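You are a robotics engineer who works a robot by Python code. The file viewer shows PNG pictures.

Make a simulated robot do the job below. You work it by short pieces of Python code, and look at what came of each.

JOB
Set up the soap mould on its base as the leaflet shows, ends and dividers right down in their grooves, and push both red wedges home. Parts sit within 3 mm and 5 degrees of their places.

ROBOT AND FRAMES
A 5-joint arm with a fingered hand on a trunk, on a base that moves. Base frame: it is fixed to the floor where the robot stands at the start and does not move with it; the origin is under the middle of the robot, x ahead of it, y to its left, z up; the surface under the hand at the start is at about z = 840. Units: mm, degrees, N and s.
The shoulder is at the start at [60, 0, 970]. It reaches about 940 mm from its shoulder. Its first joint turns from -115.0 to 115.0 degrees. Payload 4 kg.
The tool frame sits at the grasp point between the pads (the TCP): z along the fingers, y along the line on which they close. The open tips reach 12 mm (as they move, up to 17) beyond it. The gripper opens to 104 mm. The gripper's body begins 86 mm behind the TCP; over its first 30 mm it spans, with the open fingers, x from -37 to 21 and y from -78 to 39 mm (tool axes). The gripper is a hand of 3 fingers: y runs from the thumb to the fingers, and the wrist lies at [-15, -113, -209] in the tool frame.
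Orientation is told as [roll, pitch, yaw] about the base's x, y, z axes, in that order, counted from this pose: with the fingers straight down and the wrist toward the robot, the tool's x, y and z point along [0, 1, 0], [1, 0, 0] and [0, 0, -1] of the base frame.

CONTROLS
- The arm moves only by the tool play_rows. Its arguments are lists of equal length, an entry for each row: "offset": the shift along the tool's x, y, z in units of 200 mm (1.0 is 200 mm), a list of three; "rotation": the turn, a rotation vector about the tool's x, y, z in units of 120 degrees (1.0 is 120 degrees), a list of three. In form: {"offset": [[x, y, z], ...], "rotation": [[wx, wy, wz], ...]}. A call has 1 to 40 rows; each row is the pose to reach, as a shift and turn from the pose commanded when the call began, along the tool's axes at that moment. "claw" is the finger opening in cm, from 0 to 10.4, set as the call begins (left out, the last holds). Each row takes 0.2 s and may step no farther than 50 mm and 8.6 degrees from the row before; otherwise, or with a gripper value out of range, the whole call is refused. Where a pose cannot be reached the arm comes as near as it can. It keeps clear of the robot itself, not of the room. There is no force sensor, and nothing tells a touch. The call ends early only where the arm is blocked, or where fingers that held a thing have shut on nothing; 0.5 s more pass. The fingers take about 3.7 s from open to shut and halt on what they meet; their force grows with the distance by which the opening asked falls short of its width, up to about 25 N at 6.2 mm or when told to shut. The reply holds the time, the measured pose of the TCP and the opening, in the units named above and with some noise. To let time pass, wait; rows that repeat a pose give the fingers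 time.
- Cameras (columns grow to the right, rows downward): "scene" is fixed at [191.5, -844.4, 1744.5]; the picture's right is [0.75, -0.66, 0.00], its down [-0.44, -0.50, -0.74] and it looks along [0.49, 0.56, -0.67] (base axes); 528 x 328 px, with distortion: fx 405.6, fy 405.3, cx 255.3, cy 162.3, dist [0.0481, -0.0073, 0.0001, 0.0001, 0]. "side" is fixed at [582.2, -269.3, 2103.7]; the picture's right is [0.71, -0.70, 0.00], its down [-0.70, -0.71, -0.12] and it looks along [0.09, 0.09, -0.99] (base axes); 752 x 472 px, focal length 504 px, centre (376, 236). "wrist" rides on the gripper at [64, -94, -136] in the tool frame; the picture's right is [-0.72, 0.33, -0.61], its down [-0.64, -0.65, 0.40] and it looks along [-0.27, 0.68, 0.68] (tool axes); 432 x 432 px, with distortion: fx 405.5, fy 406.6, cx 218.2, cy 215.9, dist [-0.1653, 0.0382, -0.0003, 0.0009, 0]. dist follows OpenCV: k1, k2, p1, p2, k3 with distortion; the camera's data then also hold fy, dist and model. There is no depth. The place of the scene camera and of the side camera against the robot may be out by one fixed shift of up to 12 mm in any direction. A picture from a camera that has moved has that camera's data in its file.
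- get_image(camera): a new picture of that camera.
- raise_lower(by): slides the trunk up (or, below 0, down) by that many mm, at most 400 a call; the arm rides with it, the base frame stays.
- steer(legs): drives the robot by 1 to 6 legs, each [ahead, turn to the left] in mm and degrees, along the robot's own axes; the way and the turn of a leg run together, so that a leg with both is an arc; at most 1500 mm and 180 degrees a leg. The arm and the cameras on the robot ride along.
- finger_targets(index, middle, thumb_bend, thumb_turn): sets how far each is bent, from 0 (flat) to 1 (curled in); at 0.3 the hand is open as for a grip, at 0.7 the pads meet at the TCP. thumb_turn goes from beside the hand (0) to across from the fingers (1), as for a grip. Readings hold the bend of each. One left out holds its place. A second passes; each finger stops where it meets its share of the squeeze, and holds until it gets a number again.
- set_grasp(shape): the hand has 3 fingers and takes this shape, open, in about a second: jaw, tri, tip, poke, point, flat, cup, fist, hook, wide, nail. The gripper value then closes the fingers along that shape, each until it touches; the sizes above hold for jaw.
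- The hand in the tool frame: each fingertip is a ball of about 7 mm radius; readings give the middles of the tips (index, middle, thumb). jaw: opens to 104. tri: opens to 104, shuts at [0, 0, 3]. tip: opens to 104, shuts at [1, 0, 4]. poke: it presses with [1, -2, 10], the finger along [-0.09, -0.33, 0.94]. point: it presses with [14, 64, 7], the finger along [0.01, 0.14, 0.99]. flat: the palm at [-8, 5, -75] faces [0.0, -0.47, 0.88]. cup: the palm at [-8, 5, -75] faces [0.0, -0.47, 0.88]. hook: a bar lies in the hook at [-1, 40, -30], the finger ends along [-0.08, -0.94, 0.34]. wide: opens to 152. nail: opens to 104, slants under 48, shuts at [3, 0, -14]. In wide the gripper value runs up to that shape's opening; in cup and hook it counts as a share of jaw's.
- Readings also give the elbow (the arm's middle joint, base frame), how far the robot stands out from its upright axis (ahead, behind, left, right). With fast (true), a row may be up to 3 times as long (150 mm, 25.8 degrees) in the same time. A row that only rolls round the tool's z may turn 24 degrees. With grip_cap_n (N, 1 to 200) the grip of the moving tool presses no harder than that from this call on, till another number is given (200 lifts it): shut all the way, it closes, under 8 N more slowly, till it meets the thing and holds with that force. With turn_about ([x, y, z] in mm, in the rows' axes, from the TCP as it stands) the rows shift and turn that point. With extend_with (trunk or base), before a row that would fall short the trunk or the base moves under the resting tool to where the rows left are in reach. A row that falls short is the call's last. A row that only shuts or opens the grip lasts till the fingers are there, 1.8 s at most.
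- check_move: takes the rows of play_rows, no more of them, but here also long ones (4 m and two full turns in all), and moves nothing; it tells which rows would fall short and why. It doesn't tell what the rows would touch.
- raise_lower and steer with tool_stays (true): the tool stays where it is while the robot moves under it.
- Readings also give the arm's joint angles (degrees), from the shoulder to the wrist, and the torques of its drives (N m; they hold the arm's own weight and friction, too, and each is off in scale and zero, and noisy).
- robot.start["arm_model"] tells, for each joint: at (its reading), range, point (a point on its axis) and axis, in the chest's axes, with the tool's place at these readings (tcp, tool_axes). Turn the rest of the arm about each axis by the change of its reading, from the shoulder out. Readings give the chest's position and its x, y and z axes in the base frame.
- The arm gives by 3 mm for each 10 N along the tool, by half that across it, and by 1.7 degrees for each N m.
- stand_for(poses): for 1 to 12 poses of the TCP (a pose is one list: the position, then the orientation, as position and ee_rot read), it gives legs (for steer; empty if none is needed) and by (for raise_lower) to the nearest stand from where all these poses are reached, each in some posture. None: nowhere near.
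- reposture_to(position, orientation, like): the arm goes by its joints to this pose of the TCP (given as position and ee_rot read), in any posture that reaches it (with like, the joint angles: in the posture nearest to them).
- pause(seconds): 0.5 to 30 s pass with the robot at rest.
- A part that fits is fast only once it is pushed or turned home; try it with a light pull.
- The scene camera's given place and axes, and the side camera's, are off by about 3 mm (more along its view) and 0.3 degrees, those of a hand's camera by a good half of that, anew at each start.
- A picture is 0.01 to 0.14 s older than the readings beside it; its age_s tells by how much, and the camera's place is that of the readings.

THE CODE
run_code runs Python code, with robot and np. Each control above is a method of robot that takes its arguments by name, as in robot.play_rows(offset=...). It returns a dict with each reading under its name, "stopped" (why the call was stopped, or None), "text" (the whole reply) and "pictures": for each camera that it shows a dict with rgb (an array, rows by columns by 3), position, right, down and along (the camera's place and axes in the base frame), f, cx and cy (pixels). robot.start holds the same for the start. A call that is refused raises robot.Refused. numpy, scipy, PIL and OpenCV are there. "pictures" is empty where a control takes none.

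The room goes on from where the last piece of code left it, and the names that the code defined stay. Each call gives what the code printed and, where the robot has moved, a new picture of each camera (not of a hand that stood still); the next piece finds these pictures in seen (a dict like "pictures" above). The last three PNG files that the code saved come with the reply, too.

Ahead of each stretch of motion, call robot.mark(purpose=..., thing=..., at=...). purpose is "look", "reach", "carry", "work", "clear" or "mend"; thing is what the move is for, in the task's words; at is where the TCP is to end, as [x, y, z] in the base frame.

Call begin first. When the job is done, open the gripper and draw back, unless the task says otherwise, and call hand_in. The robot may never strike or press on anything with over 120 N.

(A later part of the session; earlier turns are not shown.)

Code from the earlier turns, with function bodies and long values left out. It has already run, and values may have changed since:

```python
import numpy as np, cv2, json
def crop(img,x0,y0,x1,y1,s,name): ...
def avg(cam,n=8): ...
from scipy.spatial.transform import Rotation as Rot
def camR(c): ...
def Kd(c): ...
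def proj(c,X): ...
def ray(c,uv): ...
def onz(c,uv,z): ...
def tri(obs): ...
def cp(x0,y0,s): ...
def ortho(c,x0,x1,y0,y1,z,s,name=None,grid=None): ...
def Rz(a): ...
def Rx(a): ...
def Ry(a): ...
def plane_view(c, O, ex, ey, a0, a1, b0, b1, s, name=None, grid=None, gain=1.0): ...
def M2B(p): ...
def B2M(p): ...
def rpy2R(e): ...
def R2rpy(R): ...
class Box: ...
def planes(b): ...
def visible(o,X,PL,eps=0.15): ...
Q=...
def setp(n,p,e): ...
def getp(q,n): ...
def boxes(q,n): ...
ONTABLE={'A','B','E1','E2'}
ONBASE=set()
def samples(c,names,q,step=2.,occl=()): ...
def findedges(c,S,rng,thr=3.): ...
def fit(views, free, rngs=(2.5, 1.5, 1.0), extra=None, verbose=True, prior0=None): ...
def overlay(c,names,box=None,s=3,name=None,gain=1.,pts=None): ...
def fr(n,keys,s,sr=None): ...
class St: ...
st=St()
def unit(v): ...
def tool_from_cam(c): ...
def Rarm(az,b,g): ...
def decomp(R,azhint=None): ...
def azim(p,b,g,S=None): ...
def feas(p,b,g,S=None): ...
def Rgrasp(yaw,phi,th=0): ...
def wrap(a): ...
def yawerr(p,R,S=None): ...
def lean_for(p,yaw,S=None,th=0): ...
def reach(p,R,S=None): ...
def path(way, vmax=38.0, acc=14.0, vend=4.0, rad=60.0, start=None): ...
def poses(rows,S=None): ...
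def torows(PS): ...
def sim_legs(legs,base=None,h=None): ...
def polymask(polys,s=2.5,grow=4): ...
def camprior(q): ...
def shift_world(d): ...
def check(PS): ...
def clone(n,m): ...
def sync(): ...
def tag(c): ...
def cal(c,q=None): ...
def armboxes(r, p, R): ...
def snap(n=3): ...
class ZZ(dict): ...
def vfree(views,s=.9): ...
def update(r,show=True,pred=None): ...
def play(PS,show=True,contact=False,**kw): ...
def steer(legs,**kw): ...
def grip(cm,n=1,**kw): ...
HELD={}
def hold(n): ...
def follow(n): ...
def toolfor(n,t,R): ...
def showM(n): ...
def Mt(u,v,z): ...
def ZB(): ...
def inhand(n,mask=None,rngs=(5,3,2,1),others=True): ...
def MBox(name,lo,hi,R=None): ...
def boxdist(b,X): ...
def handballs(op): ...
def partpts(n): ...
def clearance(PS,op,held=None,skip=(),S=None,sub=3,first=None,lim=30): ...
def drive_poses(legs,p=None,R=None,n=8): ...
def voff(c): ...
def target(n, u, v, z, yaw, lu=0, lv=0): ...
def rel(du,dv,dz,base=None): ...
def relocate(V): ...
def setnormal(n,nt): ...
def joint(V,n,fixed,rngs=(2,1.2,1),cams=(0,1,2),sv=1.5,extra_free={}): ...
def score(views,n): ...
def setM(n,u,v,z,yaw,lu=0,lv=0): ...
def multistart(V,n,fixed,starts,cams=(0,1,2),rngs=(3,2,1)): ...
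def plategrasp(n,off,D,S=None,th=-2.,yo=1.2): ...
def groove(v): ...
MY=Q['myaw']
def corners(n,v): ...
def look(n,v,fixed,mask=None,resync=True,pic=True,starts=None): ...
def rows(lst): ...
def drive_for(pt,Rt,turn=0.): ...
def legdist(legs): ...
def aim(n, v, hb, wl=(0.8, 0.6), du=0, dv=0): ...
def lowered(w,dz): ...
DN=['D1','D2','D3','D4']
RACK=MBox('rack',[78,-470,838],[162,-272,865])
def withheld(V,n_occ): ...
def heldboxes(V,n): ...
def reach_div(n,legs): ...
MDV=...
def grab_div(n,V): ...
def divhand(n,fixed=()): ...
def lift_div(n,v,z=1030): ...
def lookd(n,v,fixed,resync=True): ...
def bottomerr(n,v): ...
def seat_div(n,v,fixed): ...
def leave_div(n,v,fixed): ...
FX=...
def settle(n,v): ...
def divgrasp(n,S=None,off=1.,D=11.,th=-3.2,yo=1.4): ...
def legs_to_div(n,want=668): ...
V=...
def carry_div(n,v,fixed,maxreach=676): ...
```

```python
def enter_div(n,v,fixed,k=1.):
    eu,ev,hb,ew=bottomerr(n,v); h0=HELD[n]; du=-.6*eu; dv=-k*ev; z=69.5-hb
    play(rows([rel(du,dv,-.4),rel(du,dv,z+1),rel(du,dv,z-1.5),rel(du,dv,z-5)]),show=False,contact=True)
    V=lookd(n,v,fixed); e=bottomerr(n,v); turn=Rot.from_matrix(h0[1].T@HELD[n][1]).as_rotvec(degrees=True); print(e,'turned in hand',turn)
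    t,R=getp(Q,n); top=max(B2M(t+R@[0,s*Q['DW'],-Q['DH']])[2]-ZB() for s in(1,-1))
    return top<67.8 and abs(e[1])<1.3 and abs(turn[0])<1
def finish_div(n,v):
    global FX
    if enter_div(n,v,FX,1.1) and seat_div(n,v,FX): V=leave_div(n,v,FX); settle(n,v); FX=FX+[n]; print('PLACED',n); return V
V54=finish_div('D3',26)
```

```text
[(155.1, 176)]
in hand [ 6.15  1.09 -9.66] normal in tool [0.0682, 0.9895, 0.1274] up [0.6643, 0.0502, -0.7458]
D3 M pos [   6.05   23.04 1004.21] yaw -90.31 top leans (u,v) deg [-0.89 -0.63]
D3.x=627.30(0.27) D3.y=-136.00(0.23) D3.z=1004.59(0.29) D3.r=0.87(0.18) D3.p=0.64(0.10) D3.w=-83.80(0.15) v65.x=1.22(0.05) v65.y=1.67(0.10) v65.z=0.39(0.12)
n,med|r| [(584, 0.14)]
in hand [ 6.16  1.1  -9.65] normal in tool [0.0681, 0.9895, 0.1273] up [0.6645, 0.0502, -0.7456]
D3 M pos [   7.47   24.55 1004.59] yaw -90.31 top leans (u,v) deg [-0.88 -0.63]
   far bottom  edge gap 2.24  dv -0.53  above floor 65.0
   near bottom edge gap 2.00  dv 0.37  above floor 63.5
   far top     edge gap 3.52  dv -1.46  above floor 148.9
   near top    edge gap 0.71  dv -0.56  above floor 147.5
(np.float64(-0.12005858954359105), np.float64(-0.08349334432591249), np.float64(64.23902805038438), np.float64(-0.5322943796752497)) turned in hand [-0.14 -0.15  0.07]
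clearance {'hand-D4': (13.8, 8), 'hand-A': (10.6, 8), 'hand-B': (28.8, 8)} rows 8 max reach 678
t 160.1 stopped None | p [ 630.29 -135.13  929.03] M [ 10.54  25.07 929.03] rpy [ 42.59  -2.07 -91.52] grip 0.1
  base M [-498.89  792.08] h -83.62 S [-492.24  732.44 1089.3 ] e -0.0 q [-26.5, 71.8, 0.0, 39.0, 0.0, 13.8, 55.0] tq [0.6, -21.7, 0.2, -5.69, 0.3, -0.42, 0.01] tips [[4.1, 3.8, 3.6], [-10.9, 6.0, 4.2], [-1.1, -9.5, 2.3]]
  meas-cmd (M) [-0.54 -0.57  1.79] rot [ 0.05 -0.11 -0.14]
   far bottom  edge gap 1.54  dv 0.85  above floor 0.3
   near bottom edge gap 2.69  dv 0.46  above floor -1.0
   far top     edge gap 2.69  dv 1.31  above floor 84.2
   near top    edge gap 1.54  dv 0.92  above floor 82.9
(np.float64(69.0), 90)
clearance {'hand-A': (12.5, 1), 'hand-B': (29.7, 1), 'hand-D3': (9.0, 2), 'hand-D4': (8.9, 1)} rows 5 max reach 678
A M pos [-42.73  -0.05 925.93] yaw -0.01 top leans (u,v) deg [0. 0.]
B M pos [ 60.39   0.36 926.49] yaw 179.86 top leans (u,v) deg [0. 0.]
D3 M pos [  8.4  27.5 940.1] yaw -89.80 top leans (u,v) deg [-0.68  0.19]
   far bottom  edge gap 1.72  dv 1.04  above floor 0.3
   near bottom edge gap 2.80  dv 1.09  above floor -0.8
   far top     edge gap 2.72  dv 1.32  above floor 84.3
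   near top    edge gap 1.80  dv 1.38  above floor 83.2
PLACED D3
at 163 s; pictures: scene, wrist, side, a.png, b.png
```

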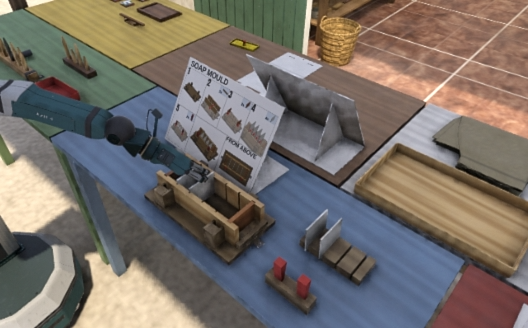

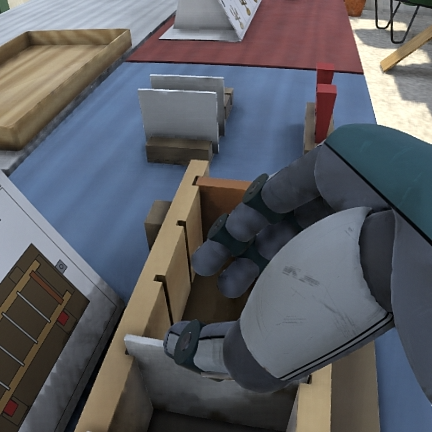

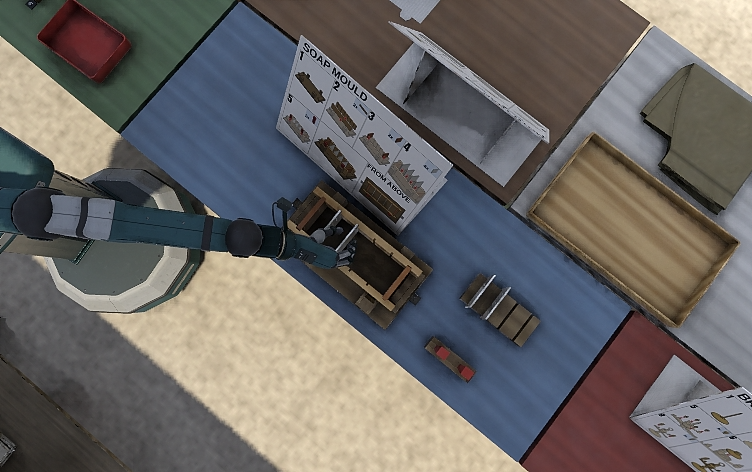

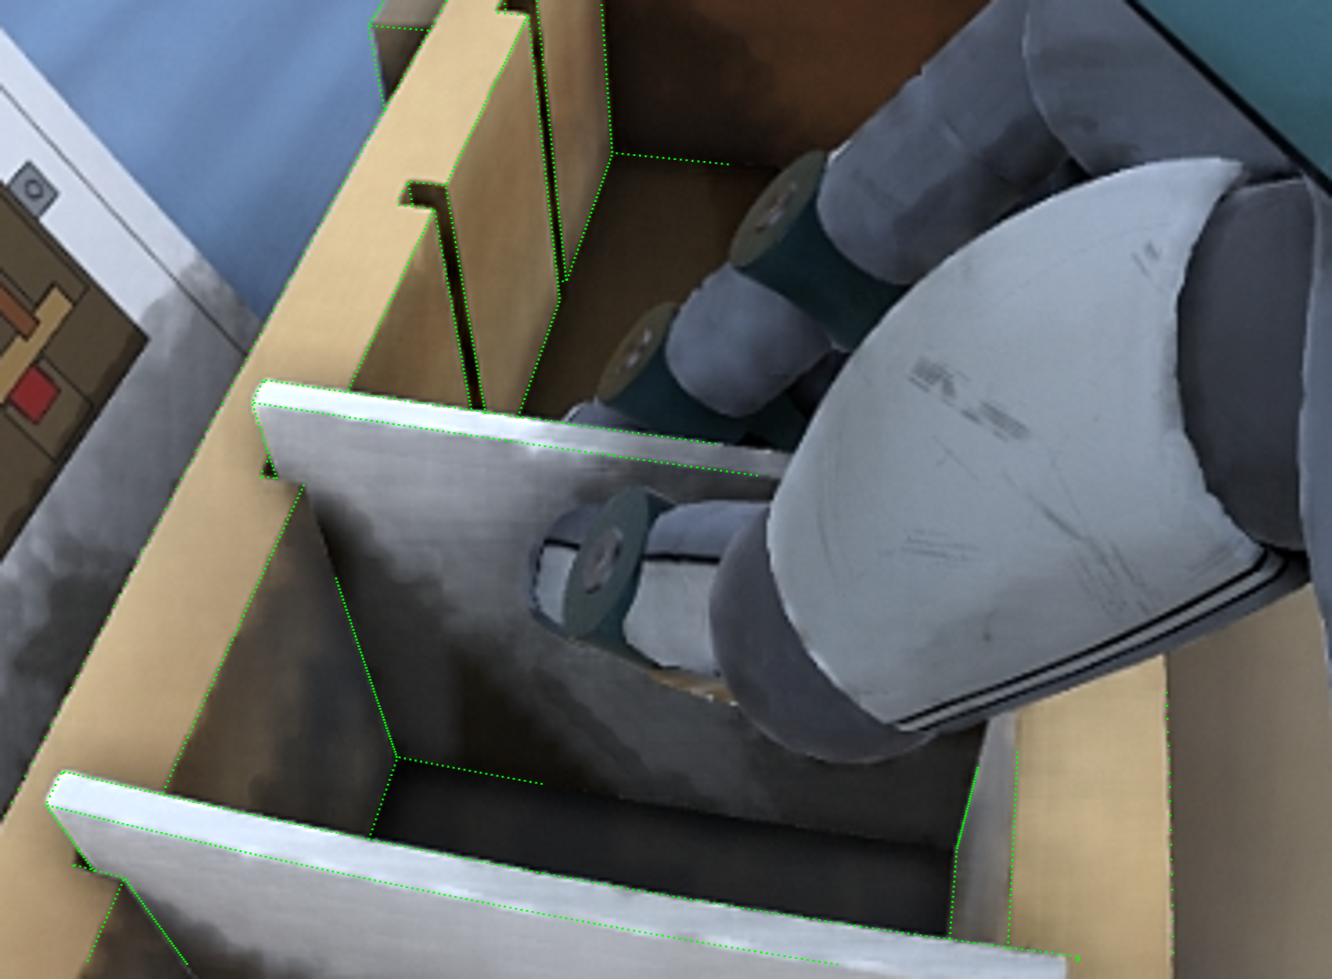

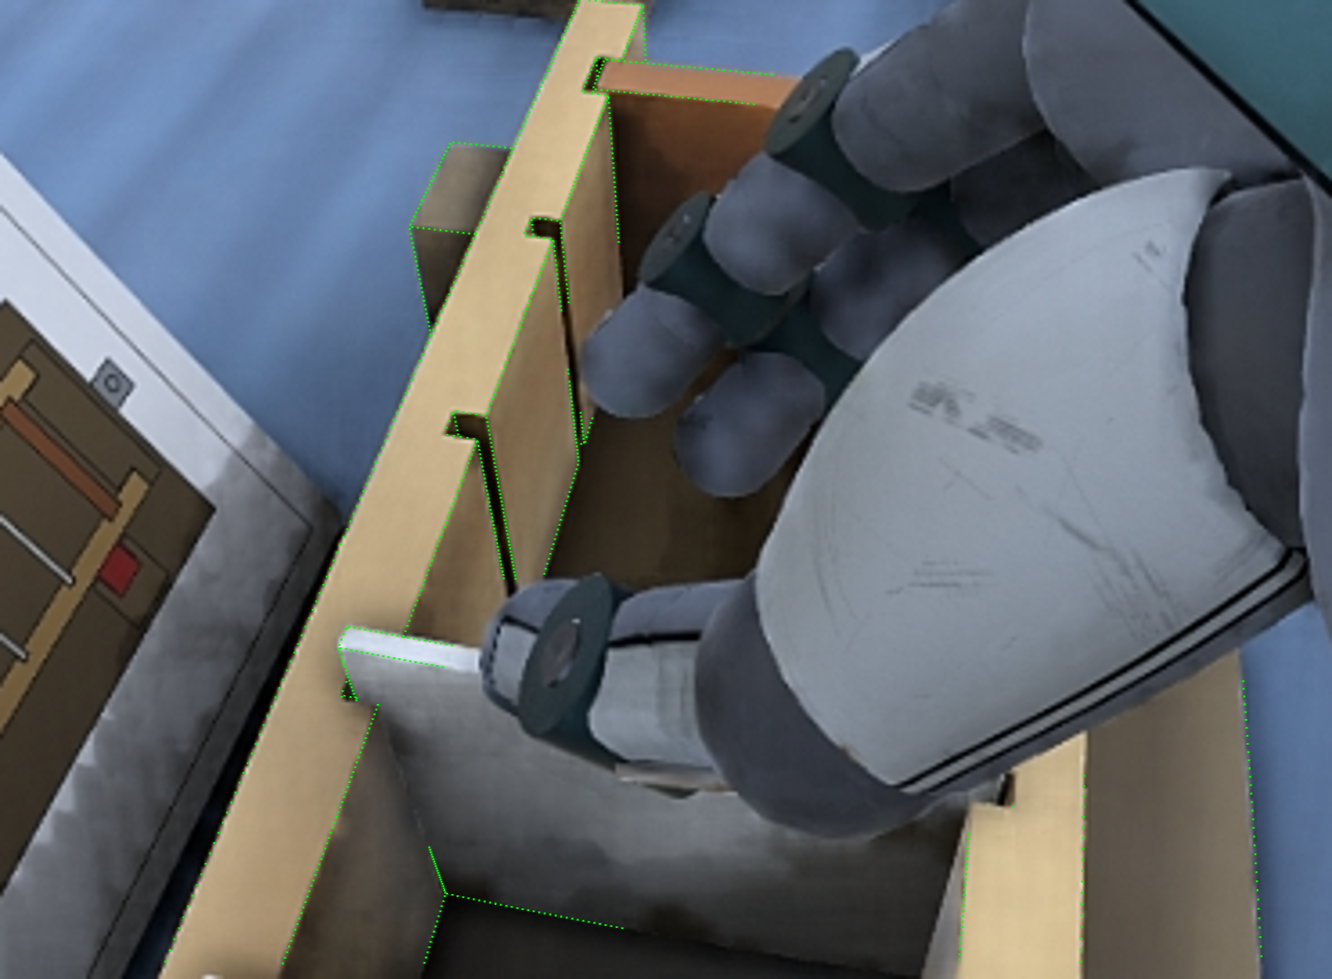

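```python
def fetch_div(n,v):
    legs=legs_to_div(n,664); print(legs)
    V=reach_div(n,legs); p,R,f=divgrasp(n); res=clearance([(p,R)],24)
    assert min(x[0] for x in res.values())>3 and np.linalg.norm(voff(V[2]))<3.5
    s_=score([(V[2],[m for m in DN if m<=n])],n); print('match',s_); assert s_[0]>.35*s_[1]
    clone('A','At'); clone('B','Bt'); ONBASE.update({'At','Bt'}); ONTABLE.difference_update({'At','Bt'}); fit([(V[0],['At','Bt']+FX[2:])],{**fr('At','xyw',2),**fr('Bt','xyw',2)},(1,.8),verbose=False); showM('At'); showM('Bt')
    grab_div(n,V); assert np.linalg.norm(HELD[n][0]-[7,0,-9.5])<4
    lift_div(n,v,1036); V=carry_div(n,v,FX); print(bottomerr(n,v)); return V
V55=fetch_div('D2',-26)
```

```text
[[439.42121701906154, 0]]
clearance {'hand-D3': (30.6, 1), 'hand-E1': (38.2, 3), 'hand-B': (46.8, 4), 'hand-D1': (45.7, 7), 'hand-D2': (44.2, 8)} rows 8 max reach 677
leg 361.38358668935405
t 165.4 stopped None | p [ 728.21 -571.43  983.02] M [  58.31 -419.52  983.02] rpy [ 42.49  -1.99 -91.66] grip 24.9
  base M [-450.6   348.28] h -83.74 S [-443.18  289.21 1089.6 ] e 1.5 q [-26.5, 67.4, 0.0, 38.8, 0.0, 18.4, 55.1] tq [1.4, -23.58, 0.18, -6.22, 0.28, -0.81, -0.01] tips [[6.3, 20.2, 3.8], [-10.3, 20.2, 4.2], [0.7, -20.1, 3.5]]
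lean 43.264195312472395
clearance {'hand-D2': (16.5, 8), 'hand-D1': (25.9, 8)} rows 8 max reach 679
t 167.3 stopped None | p [ 782.52 -491.54  950.44] M [ 121.34 -346.31  950.44] rpy [ 43.1   -2.42 -85.47] grip 24.9
  base M [-450.52  348.12] h -83.74 S [-443.56  288.81 1089.5 ] e 0.8 q [-32.8, 63.9, 0.0, 51.2, 0.0, 8.8, 55.3] tq [0.72, -22.81, 0.09, -6.35, 0.24, -0.8, 0.06] tips [[6.3, 20.2, 3.8], [-10.3, 20.2, 4.2], [0.7, -20.1, 3.5]]
  meas-cmd (M) [ 1.3  -0.31 -0.12] rot [-0.08  0.21  0.2 ]
v68.x=-0.41(0.11) v68.y=0.61(0.08) v68.z=0.10(0.22)
n,med|r| [(168, 0.25)]
clearance {'hand-D1': (7.2, 1), 'hand-D2': (5.7, 1)} rows 1 max reach 658
match (np.float64(41.0), 94)
At M pos [-42.67   0.22 925.93] yaw -0.09 top leans (u,v) deg [0. 0.]
Bt M pos [ 60.18   0.33 926.49] yaw 179.94 top leans (u,v) deg [0. 0.]
t 170.2 stopped None | p [ 781.28 -491.23  916.39] M [ 120.13 -345.86  916.39] rpy [ 42.89  -2.4  -85.5 ] grip 0.6
  base M [-450.52  348.12] h -83.74 S [-442.77  289.45 1089.5 ] e 2.2 q [-32.7, 67.0, 0.0, 50.9, 0.0, 6.1, 55.3] tq [0.83, -22.81, 0.17, -6.43, 0.28, -0.82, 0.07] tips [[4.3, 7.3, 3.8], [-11.2, 6.9, 4.1], [0.1, -7.2, 3.2]]
  meas-cmd (M) [-0.23  0.19 -0.86] rot [-0.06  0.49  0.16]
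[(68.6, 149), (82.0, 138), (55.5, 145), (81.9, 138), (54.3, 147), (55.8, 147)]
in hand [ 3.64  1.54 -7.56] normal in tool [-0.0013, 0.9987, 0.0511] up [0.6589, 0.0393, -0.7512]
D2 M pos [ 117.61 -346.98  924.46] yaw -90.08 top leans (u,v) deg [-1.63  0.21]
Traceback (most recent call last):
  File "code75", line 10, in <module>
    V55=fetch_div('D2',-26)
  File "code75", line 8, in fetch_div
    grab_div(n,V); assert np.linalg.norm(HELD[n][0]-[7,0,-9.5])<4
                          ^^^^^^^^^^^^^^^^^^^^^^^^^^^^^^^^^^^^^^^
AssertionError
at 170 s; pictures: scene, wrist, side, a.png
```

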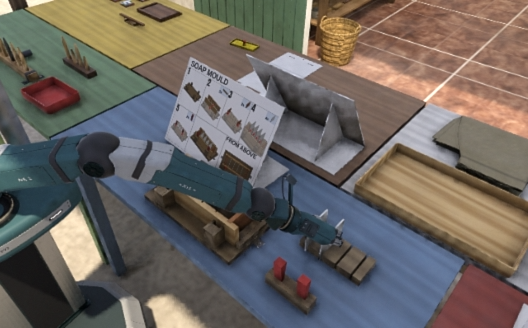

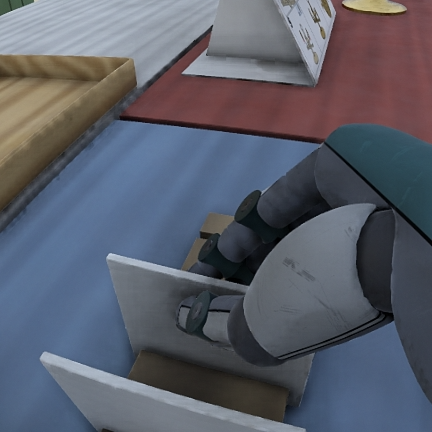

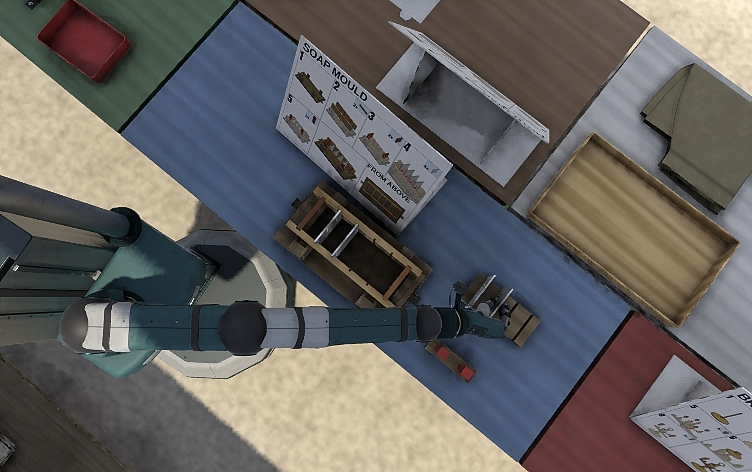

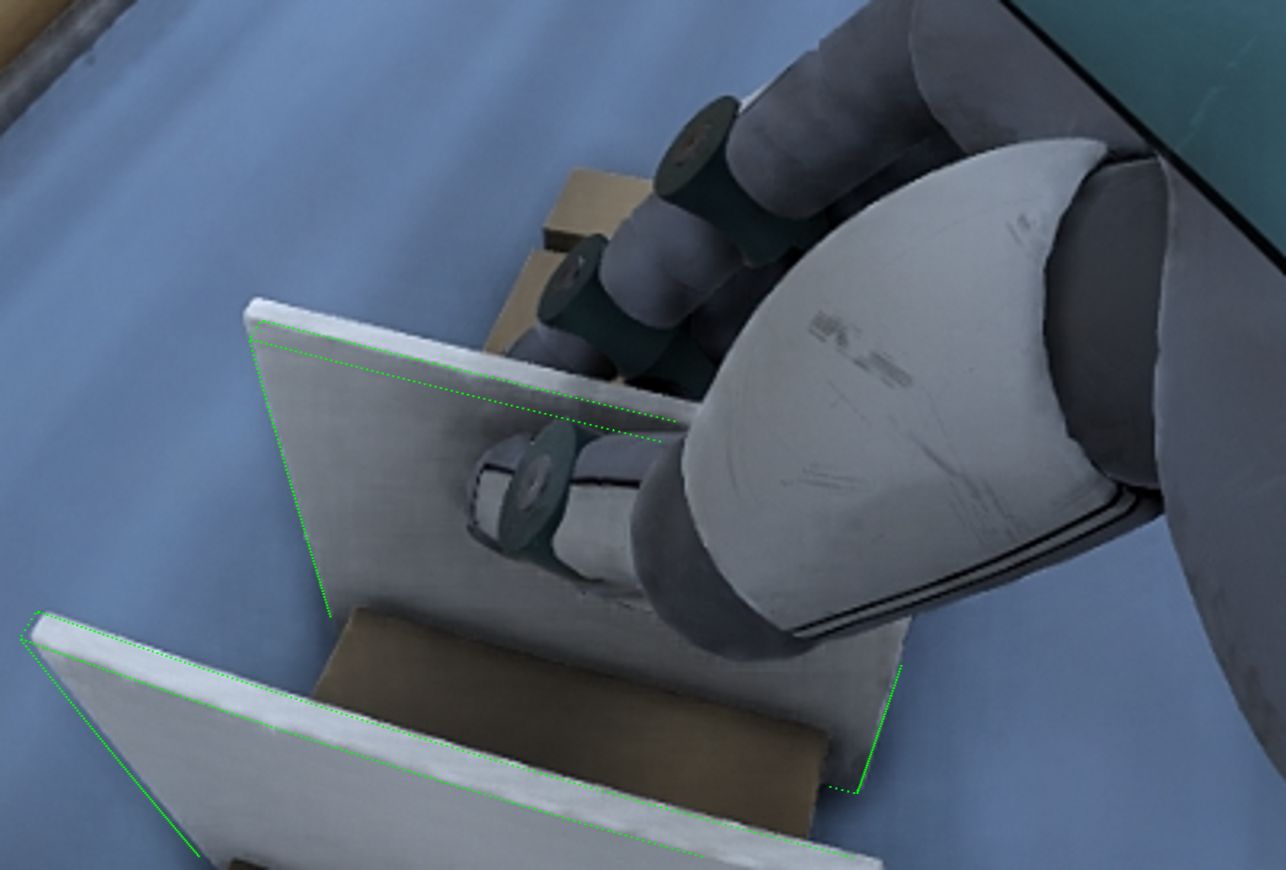

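```python
def divhand(n,fixed=(),occl=()):
    V=snap(2); V[2]['mask']=MDV; V[2]['occl']=occl; vw=[(V[2],[n]+list(fixed))]; h0=HELD[n]; best=[]
    for dy,dn in[(dy,dn) for dn in([0,0,0],[.04,0,0],[-.04,0,0],[0,0,.04],[0,0,-.04],[.08,0,.03],[.04,0,.04]) for dy in(0,2,-2)]:
        HELD[n]=(h0[0]+[0,dy,0],h0[1]); setnormal(n,h0[1][:,0]+dn); follow(n); fit(vw,fr(n,'xyzrpw',3,3),(2.5,1.2,.8),verbose=False); s_=score(vw,n); best.append((s_,dict(Q)))
        if s_[0]>.78*s_[1]: break
    print([(float(b[0][0]),b[0][1]) for b in best]); Q.update(max(best,key=lambda b:b[0][0])[1]); hold(n); showM(n); return V
def refit_grab(n):
    setM(n,119.5,B2M(st.p)[1]-1,928.7,-89.5,0,-1); hold(n); return divhand(n,[m for m in DN if m<n],[RACK])
V=refit_grab('D2'); overlay(V[2],['D2','D1'],(30,160,432,432),3.2,'b.png',1.1)
assert np.linalg.norm(HELD['D2'][0]-[7,1,-9.5])<4
lift_div('D2',-26,1036); V55=carry_div('D2',-26,FX); print(bottomerr('D2',-26))
```

```text
in hand [ 7.9   1.54 -9.38] normal in tool [-0.0082, 0.9973, 0.0734] up [0.6799, 0.0594, -0.7309]
[(103.6, 126)]
in hand [  6.77   1.91 -10.68] normal in tool [-0.0067, 0.9986, 0.0526] up [0.6619, 0.0439, -0.7483]
D2 M pos [ 117.77 -347.17  928.89] yaw -90.25 top leans (u,v) deg [-1.4  -0.06]
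clearance {'hand-D1': (14.1, 1)} rows 14 max reach 659
t 173.5 stopped None | p [ 685.22 -396.   1035.88] M [  35.51 -240.34 1035.88] rpy [ 42.98  -2.39 -85.57] grip 0.5
  base M [-450.23  348.44] h -83.74 S [-442.38  289.86 1090.2 ] e 2.4 q [-32.8, 32.7, 0.0, 93.8, 0.0, -2.6, 55.3] tq [0.75, -17.53, 0.07, -5.98, 0.26, -0.72, 0.03] tips [[4.3, 7.3, 3.8], [-11.9, 5.2, 4.1], [0.1, -7.2, 3.2]]
  meas-cmd (M) [-0.78 -0.62 -0.33] rot [-0.05  0.4   0.1 ]
[(160.2, 172)]
in hand [ 6.95  2.4  -9.15] normal in tool [-0.0291, 0.9972, 0.0684] up [0.6843, 0.0698, -0.7259]
D2 M pos [  34.29 -242.22 1047.4 ] yaw -90.63 top leans (u,v) deg [ 0.27 -1.62]
[[np.float64(-214.38811699941914), 0.0]] [-473.62  561.55    0.  ] -83.73696500365052 reach 516.1726499259358
[[np.float64(-214.38811699941914), 0.0]] -0.11004356218370503
clearance {'D2-A': (37.7, 7), 'D2-B': (37.3, 8), 'D2-E1': (36.9, 4)} rows 8 max reach 529
leg 361.5614083823793
t 175.2 stopped None | p [ 635.12 -188.21 1034.74] M [   9.32  -28.21 1034.74] rpy [ 43.    -2.35 -85.84] grip 0.5
  base M [-471.71  562.16] h -83.97 S [-464.87  502.93 1089.1 ] e 1.0 q [-32.7, 32.7, 0.0, 93.9, 0.0, -2.6, 55.3] tq [0.14, -17.69, 0.22, -6.23, 0.26, -0.71, 0.08] tips [[4.3, 7.3, 3.8], [-11.9, 5.2, 4.1], [0.1, -7.2, 3.2]]
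[(156.6, 172)]
in hand [ 6.98  2.26 -9.4 ] normal in tool [-0.0282, 0.9973, 0.0684] up [0.6836, 0.0692, -0.7266]
D2 M pos [   7.94  -29.94 1046.45] yaw -90.87 top leans (u,v) deg [ 0.18 -1.63]
yaw error -0.2508329912326701
aim: lean [0.36 0.16] yaw err -0.06
clearance {'D2-A': (5.3, 4), 'D2-B': (4.7, 4)} rows 4 max reach 527
t 176.5 stopped None | p [ 635.6  -184.42 1004.13] M [  10.22  -24.5  1004.13] rpy [ 42.89  -4.1  -84.67] grip 0.5
  base M [-471.79  562.32] h -83.96 S [-465.62  502.53 1089.1 ] e -0.3 q [-33.0, 35.2, 0.0, 96.0, 0.0, -8.4, 53.9] tq [0.79, -17.62, 0.1, -5.95, 0.26, -0.82, 0.06] tips [[4.3, 7.3, 3.8], [-11.9, 5.2, 4.1], [0.1, -7.2, 3.2]]
  meas-cmd (M) [0.32 1.66 1.85] rot [ 0.04 -0.    0.12]
[(156.5, 172)]
in hand [ 6.91  2.36 -9.31] normal in tool [-0.0283, 0.9971, 0.0702] up [0.6832, 0.0706, -0.7268]
D2 M pos [   8.91  -26.   1015.79] yaw -89.64 top leans (u,v) deg [0.33 0.04]
D2.x=634.51(0.23) D2.y=-184.15(0.19) D2.z=1016.28(0.23) D2.r=-0.33(0.19) D2.p=-0.04(0.09) D2.w=-83.12(0.15) v73.x=0.03(0.05) v73.y=1.92(0.09) v73.z=0.49(0.13)
n,med|r| [(452, 0.11)]
in hand [ 6.91  2.37 -9.31] normal in tool [-0.0283, 0.9971, 0.0702] up [0.6832, 0.0706, -0.7268]
D2 M pos [   9.16  -24.1  1016.28] yaw -89.64 top leans (u,v) deg [0.33 0.04]
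   far bottom  edge gap 2.32  dv 1.79  above floor 75.6
   near bottom edge gap 2.08  dv 1.57  above floor 76.2
   far top     edge gap 1.83  dv 1.85  above floor 159.6
   near top    edge gap 2.57  dv 1.63  above floor 160.2
(np.float64(-0.11987587929526455), np.float64(1.6793430054794918), np.float64(75.92194585757477), np.float64(0.1287994286758476))
at 176 s; pictures: scene, wrist, side, b.png, a.png
```

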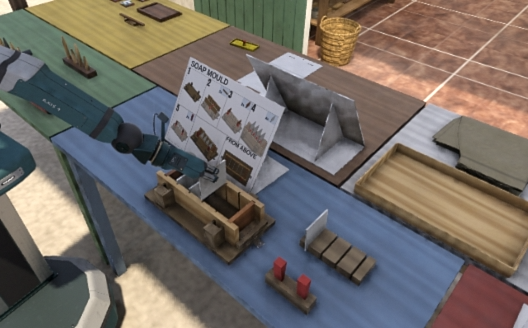

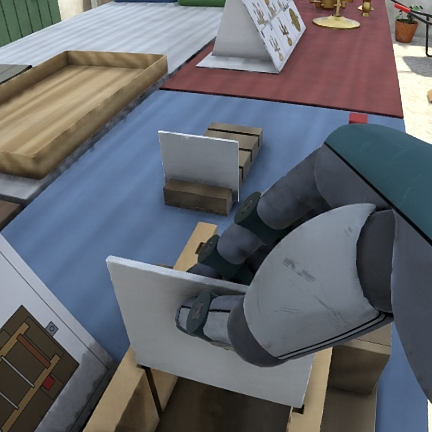

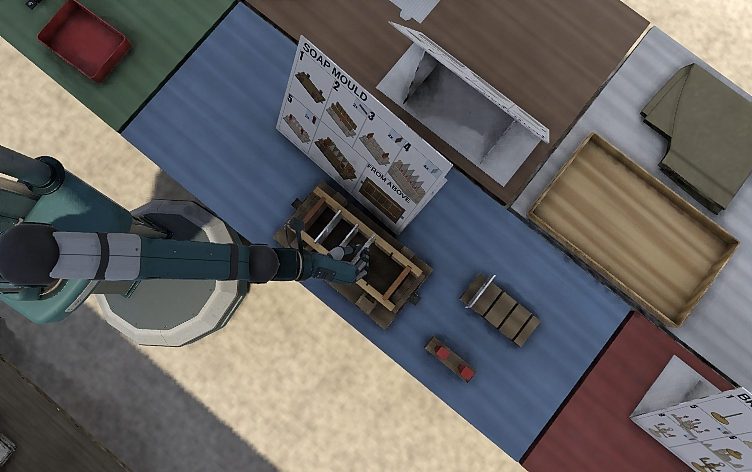

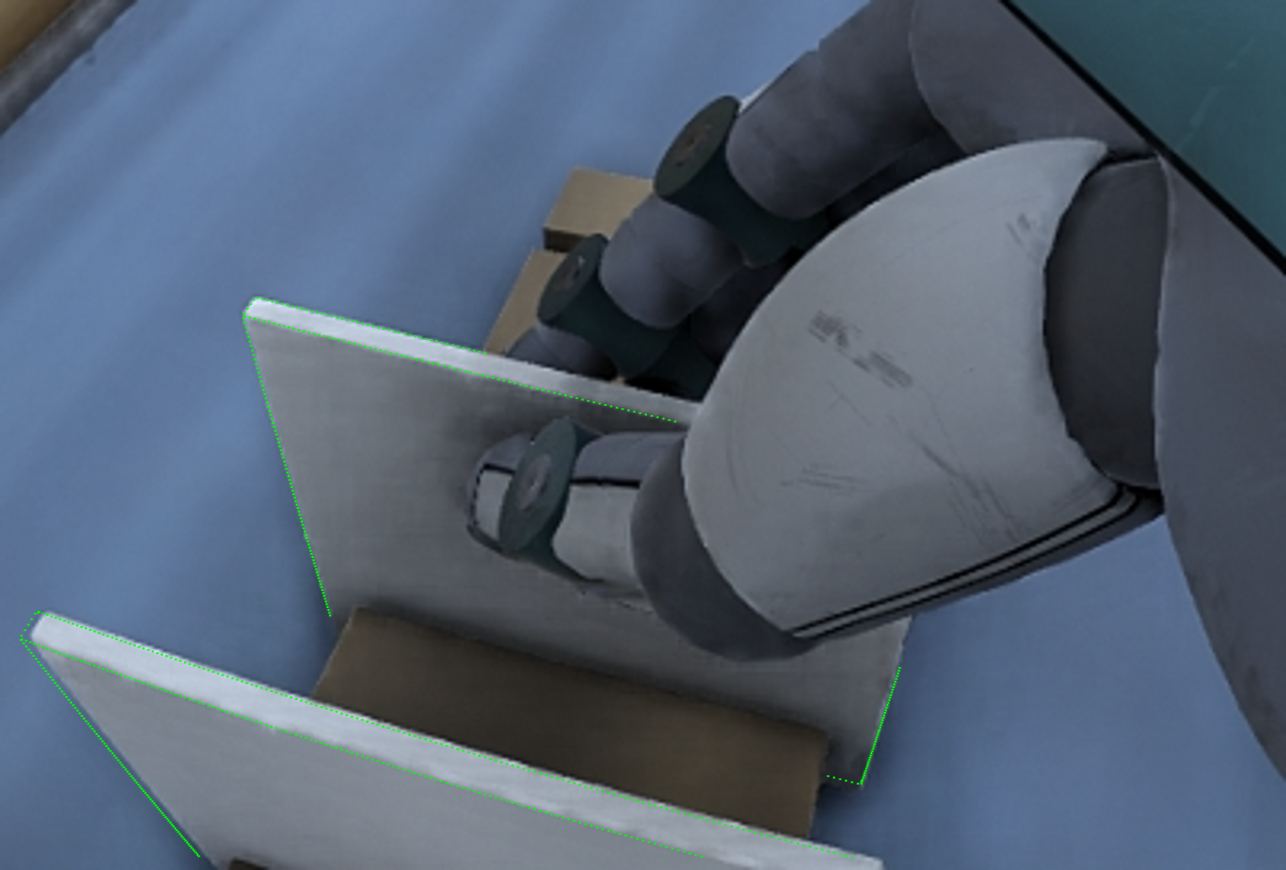

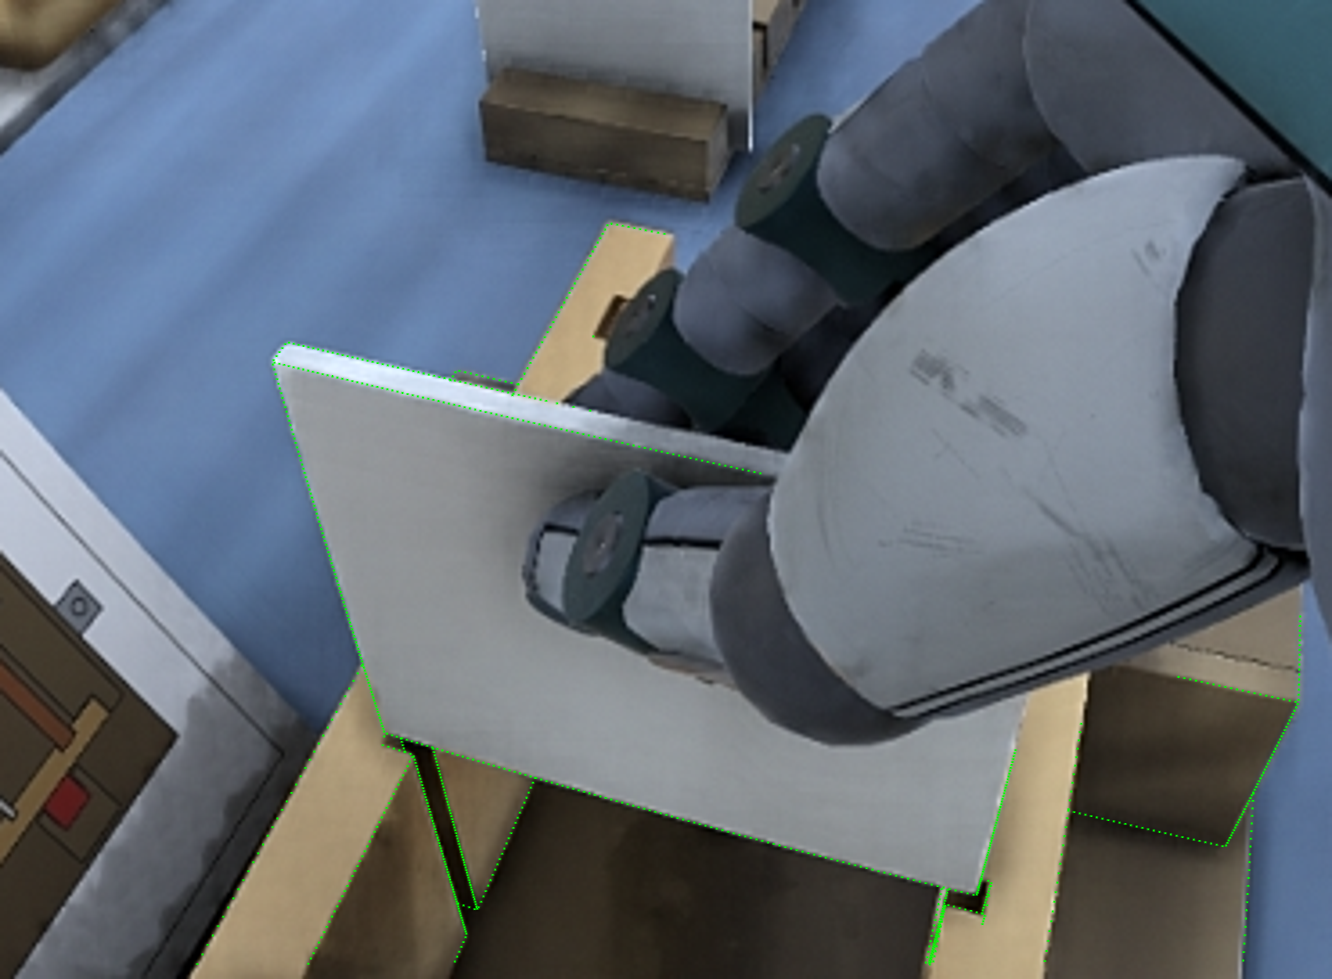

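```python
def close_in(n,v):
    eu,ev,hb,ew=bottomerr(n,v)
    play(rows([rel(-eu*.4,-ev*.6,(72-hb)/2),rel(-eu*.7,-ev*.9,72-hb)]),show=False)
    V=lookd(n,v,FX); e=bottomerr(n,v); print(e); return abs(e[1])<1.1 and abs(e[3])<.8 and abs(e[0])<2
if close_in('D2',-26): V56=finish_div('D2',-26)
```

```text
[(157.3, 172)]
in hand [ 6.92  2.41 -9.22] normal in tool [-0.0286, 0.9971, 0.0703] up [0.6836, 0.0708, -0.7264]
D2 M pos [   9.46  -26.56 1012.36] yaw -89.78 top leans (u,v) deg [0.33 0.05]
D2.x=634.63(0.23) D2.y=-186.06(0.19) D2.z=1011.94(0.23) D2.r=-0.33(0.18) D2.p=-0.05(0.09) D2.w=-83.26(0.14) v74.x=-0.46(0.05) v74.y=0.49(0.09) v74.z=-0.43(0.13)
n,med|r| [(455, 0.12)]
in hand [ 6.92  2.41 -9.22] normal in tool [-0.0286, 0.9971, 0.0703] up [0.6836, 0.0708, -0.7264]
D2 M pos [   9.07  -26.01 1011.94] yaw -89.78 top leans (u,v) deg [0.33 0.05]
   far bottom  edge gap 2.41  dv -0.25  above floor 71.3
   near bottom edge gap 1.98  dv -0.22  above floor 71.9
   far top     edge gap 1.93  dv -0.18  above floor 155.3
   near top    edge gap 2.47  dv -0.16  above floor 155.8
(np.float64(-0.2155783069778341), np.float64(-0.23715629410260775), np.float64(71.57559871440867), np.float64(-0.016119052195847416))
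[(152.4, 172)]
in hand [ 6.96  2.39 -9.25] normal in tool [-0.0287, 0.9971, 0.0704] up [0.6841, 0.0709, -0.726]
D2 M pos [   9.45  -27.17 1005.75] yaw -89.75 top leans (u,v) deg [ 0.49 -0.01]
D2.x=635.22(0.23) D2.y=-185.81(0.19) D2.z=1005.61(0.22) D2.r=-0.48(0.18) D2.p=0.01(0.09) D2.w=-83.22(0.15) v75.x=0.10(0.05) v75.y=1.35(0.09) v75.z=-0.14(0.12)
n,med|r| [(482, 0.13)]
in hand [ 6.96  2.38 -9.26] normal in tool [-0.0286, 0.9971, 0.0705] up [0.684, 0.071, -0.7261]
D2 M pos [   9.69  -25.84 1005.61] yaw -89.74 top leans (u,v) deg [ 0.48 -0.01]
   far bottom  edge gap 2.01  dv 0.04  above floor 64.9
   near bottom edge gap 2.38  dv 0.00  above floor 65.6
   far top     edge gap 1.31  dv 0.02  above floor 148.8
   near top    edge gap 3.09  dv -0.02  above floor 149.6
(np.float64(0.18403387672262284), np.float64(0.021609007885956544), np.float64(65.25059030186844), np.float64(0.024725645965503418)) turned in hand [-0.03  0.01  0.01]
clearance {'hand-D3': (13.8, 8), 'hand-A': (13.2, 8), 'hand-B': (27.4, 8)} rows 8 max reach 518
t 180.4 stopped None | p [ 637.05 -185.23  928.29] M [ 11.57 -25.46 928.29] rpy [ 43.04  -4.14 -84.72] grip 0.5
  base M [-472.3   562.73] h -83.96 S [-465.92  503.11 1089.2 ] e 0.1 q [-33.0, 43.7, 0.0, 96.2, 0.0, -17.2, 53.9] tq [0.92, -15.7, 0.15, -3.44, 0.27, 0.08, -0.1] tips [[4.3, 7.3, 3.8], [-11.9, 5.2, 4.1], [0.1, -7.2, 3.2]]
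  meas-cmd (M) [ 0.4  -1.15  1.39] rot [-0.07 -0.23 -0.07]
   far bottom  edge gap 1.42  dv 0.84  above floor -0.3
   near bottom edge gap 2.97  dv 0.78  above floor -0.5
   far top     edge gap 1.61  dv 1.19  above floor 83.7
   near top    edge gap 2.78  dv 1.13  above floor 83.5
(np.float64(58.2), 69)
clearance {'hand-A': (15.5, 1), 'hand-B': (28.0, 1), 'hand-D2': (10.3, 1), 'hand-D3': (8.6, 1)} rows 5 max reach 518
A M pos [-42.56   0.66 925.93] yaw -0.11 top leans (u,v) deg [0. 0.]
B M pos [ 60.4    0.77 926.49] yaw 179.89 top leans (u,v) deg [0. 0.]
D2 M pos [  9.62 -24.89 940.07] yaw -89.67 top leans (u,v) deg [-0.03  0.13]
   far bottom  edge gap 1.35  dv 0.43  above floor -0.3
   near bottom edge gap 2.94  dv -0.02  above floor -0.3
   far top     edge gap 1.39  dv 0.62  above floor 83.7
   near top    edge gap 2.89  dv 0.17  above floor 83.7
PLACED D2
at 183 s; pictures: scene, wrist, side, a.png, b.png
```

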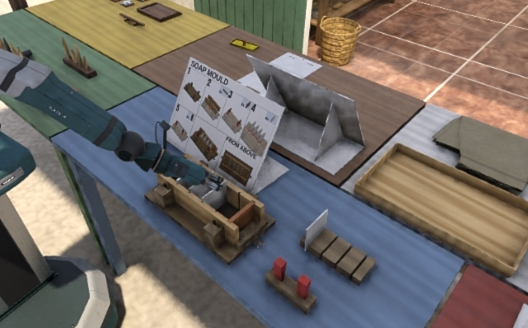

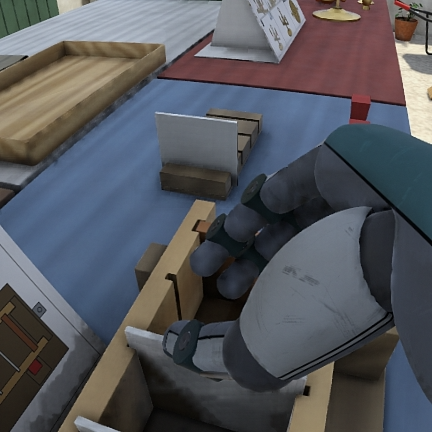

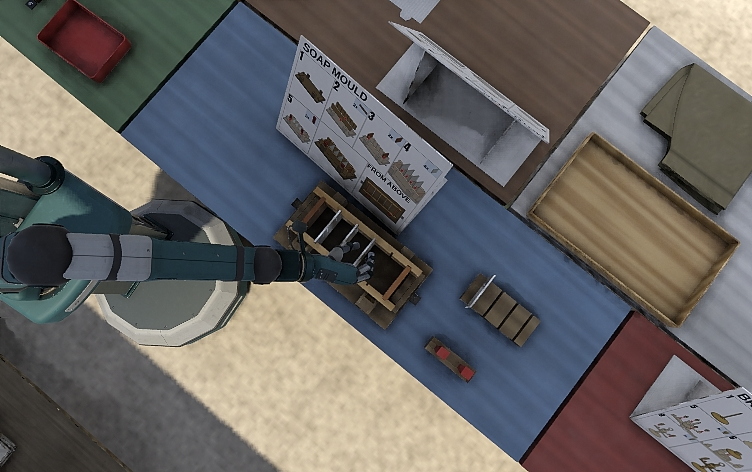

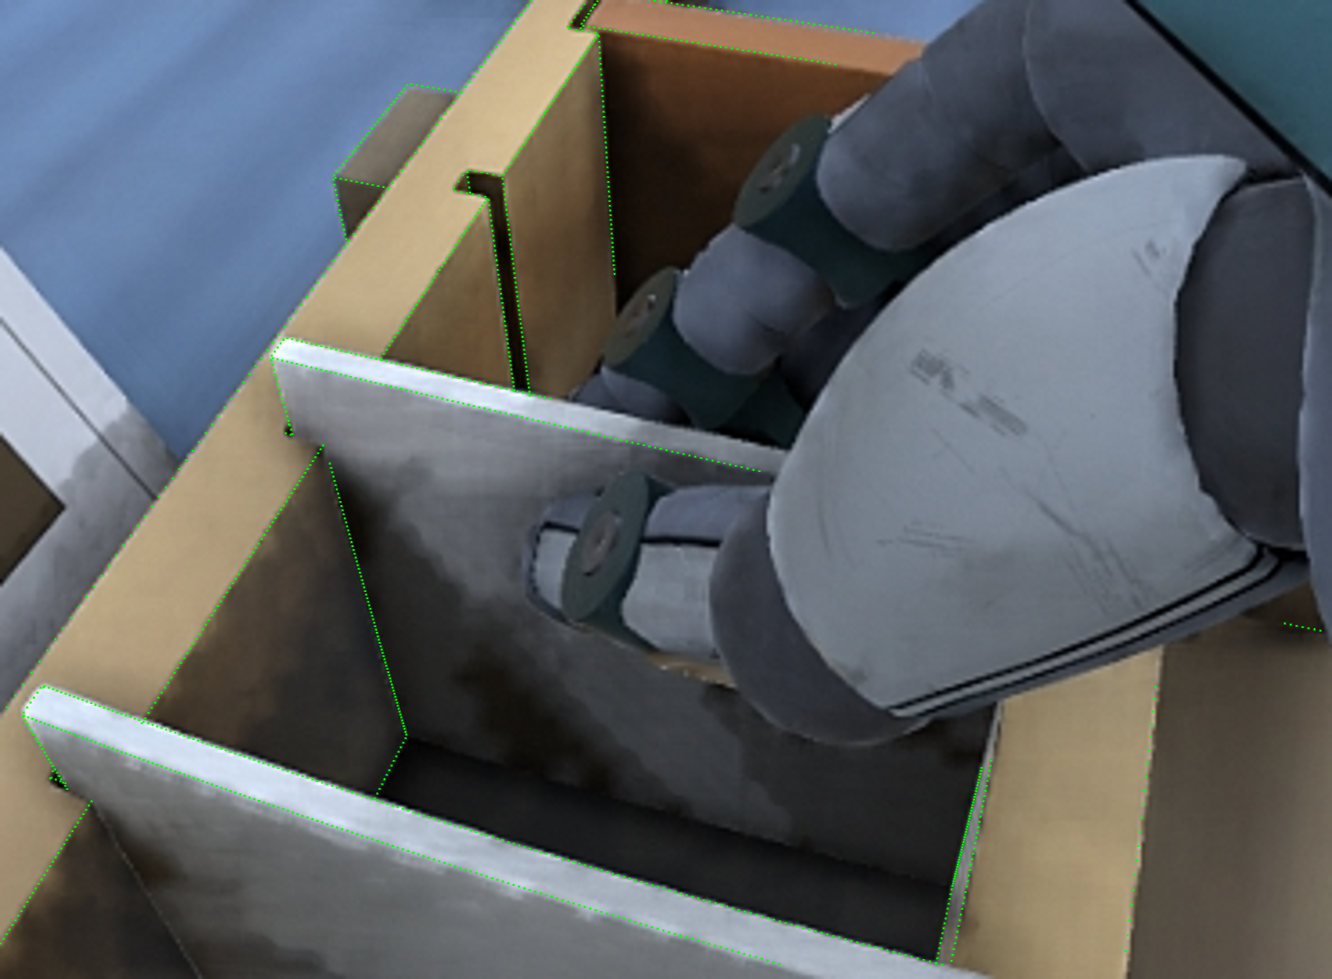

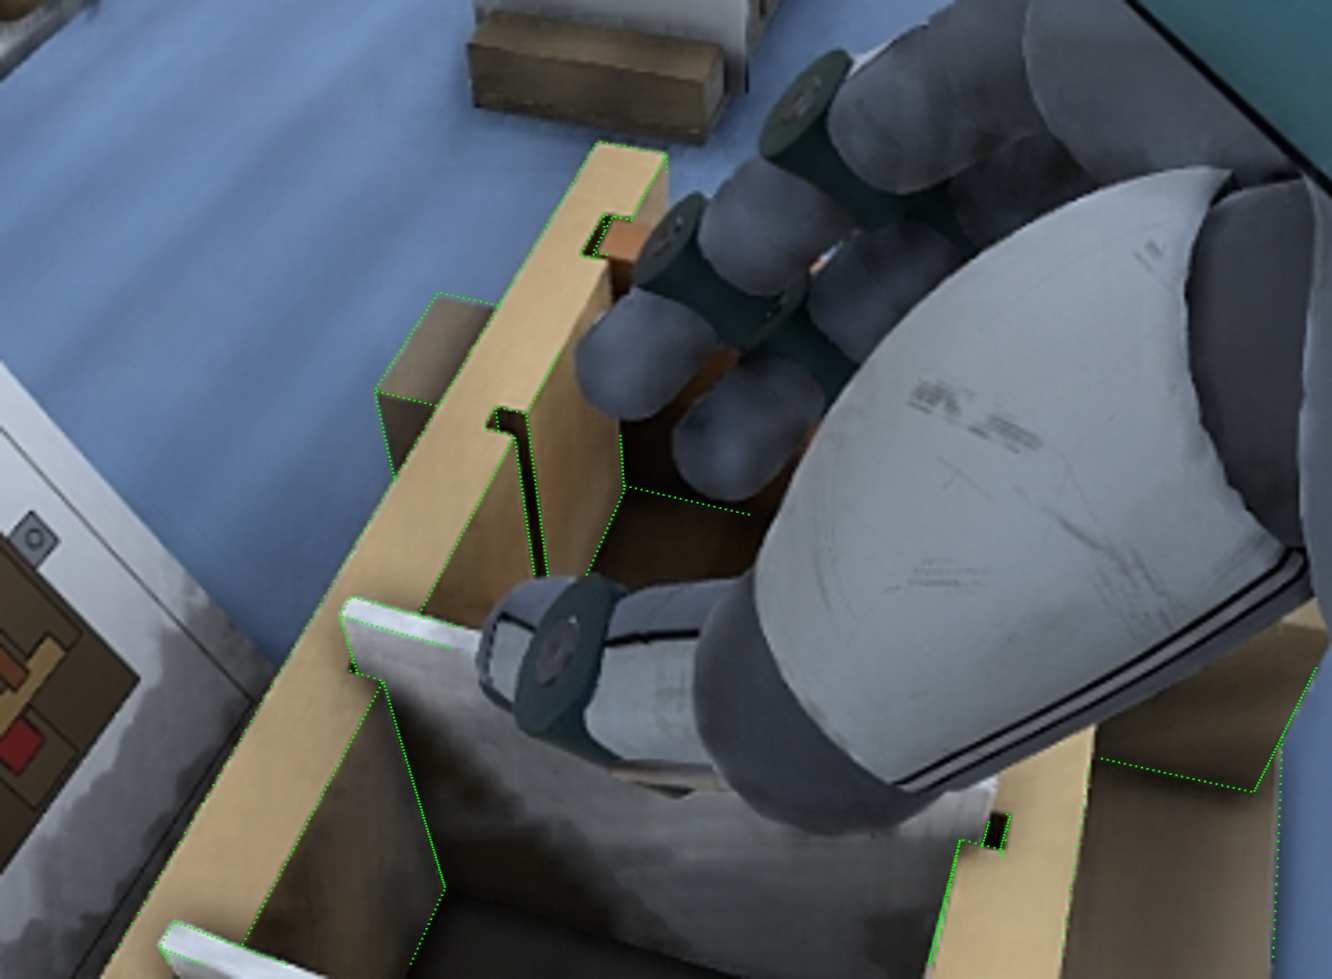

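```python
print(st.p, B2M(st.p) if True else None, st.base, st.h)
print({k:np.round(v,2) for k,v in Q.items() if k.startswith('W') or k.startswith('D1')})
```

```text
[ 635.61 -183.8   980.3 ] [ 10.3  -23.88 980.3 ] [ 89.6  344.15] -77.43825618547089
{'WW': np.float64(12.0), 'WT': np.float64(11.0), 'WH': np.float64(90.0), 'Wt': np.float64(10.0), 'D1.x': np.float64(775.39), 'D1.y': np.float64(-442.02), 'D1.z': np.float64(928.22), 'D1.r': np.float64(0.0), 'D1.p': np.float64(-3.06), 'D1.w': np.float64(-83.63), 'W1.x': np.float64(608.0), 'W1.y': np.float64(-475.0), 'W1.z': np.float64(937.0), 'W1.r': np.float64(0.0), 'W1.p': np.float64(0.0), 'W1.w': np.float64(6.4), 'W2.x': np.float64(615.7), 'W2.y': np.float64(-545.0), 'W2.z': np.float64(937.0), 'W2.r': np.float64(0.0), 'W2.p': np.float64(0.0), 'W2.w': np.float64(6.4)}
at 183 s; pictures: none, as the robot has not moved
```

```python
legs=legs_to_div('D1',664); print(legs)
V=reach_div('D1',legs); V60=V
p,R,f=divgrasp('D1'); res=clearance([(p,R)],24); print(voff(V[2]), score([(V[2],['D1'])],'D1'))
```

```text
[[166.460493079191, 0]]
clearance {'hand-D2': (29.1, 1), 'hand-D3': (42.2, 1), 'hand-E1': (38.3, 4), 'hand-B': (48.3, 8)} rows 8 max reach 517
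leg 360.10358060015824
t 184.6 stopped None | p [ 670.87 -351.52  981.55] M [  26.3  -194.52  981.55] rpy [ 42.79  -4.15 -84.91] grip 24.2
  base M [-454.32  393.65] h -84.05 S [-447.06  334.81 1089.6 ] e 1.9 q [-32.9, 37.8, 0.0, 96.1, 0.0, -11.1, 53.8] tq [0.8, -17.9, 0.13, -5.44, 0.26, -0.75, 0.03] tips [[5.7, 19.1, 4.2], [-10.7, 19.1, 4.0], [0.0, -20.4, 2.3]]
lean 43.594061537682634
clearance {'hand-D1': (16.3, 10)} rows 10 max reach 660
t 187.3 stopped None | p [ 777.49 -446.25  949.99] M [ 121.48 -300.74  949.99] rpy [ 43.65  -2.32 -85.64] grip 24.2
  base M [-454.39  393.96] h -84.04 S [-447.47  334.84 1089.6 ] e 1.3 q [-33.3, 65.5, 0.0, 48.7, 0.0, 9.4, 56.1] tq [0.44, -22.75, 0.01, -6.59, 0.27, -0.67, -0.01] tips [[5.7, 19.1, 4.2], [-10.7, 19.1, 4.0], [0.0, -20.4, 2.3]]
  meas-cmd (M) [ 1.1   1.45 -0.6 ] rot [-0.   -0.01  0.05]
v78.x=0.39(0.07) v78.y=1.57(0.12) v78.z=-0.84(0.24)
n,med|r| [(94, 0.12)]
clearance {'hand-D1': (5.7, 1)} rows 1 max reach 661
[ 0.39  1.57 -0.84] (np.float64(78.1), 95)
at 187 s; pictures: scene, wrist, side, a.png
```

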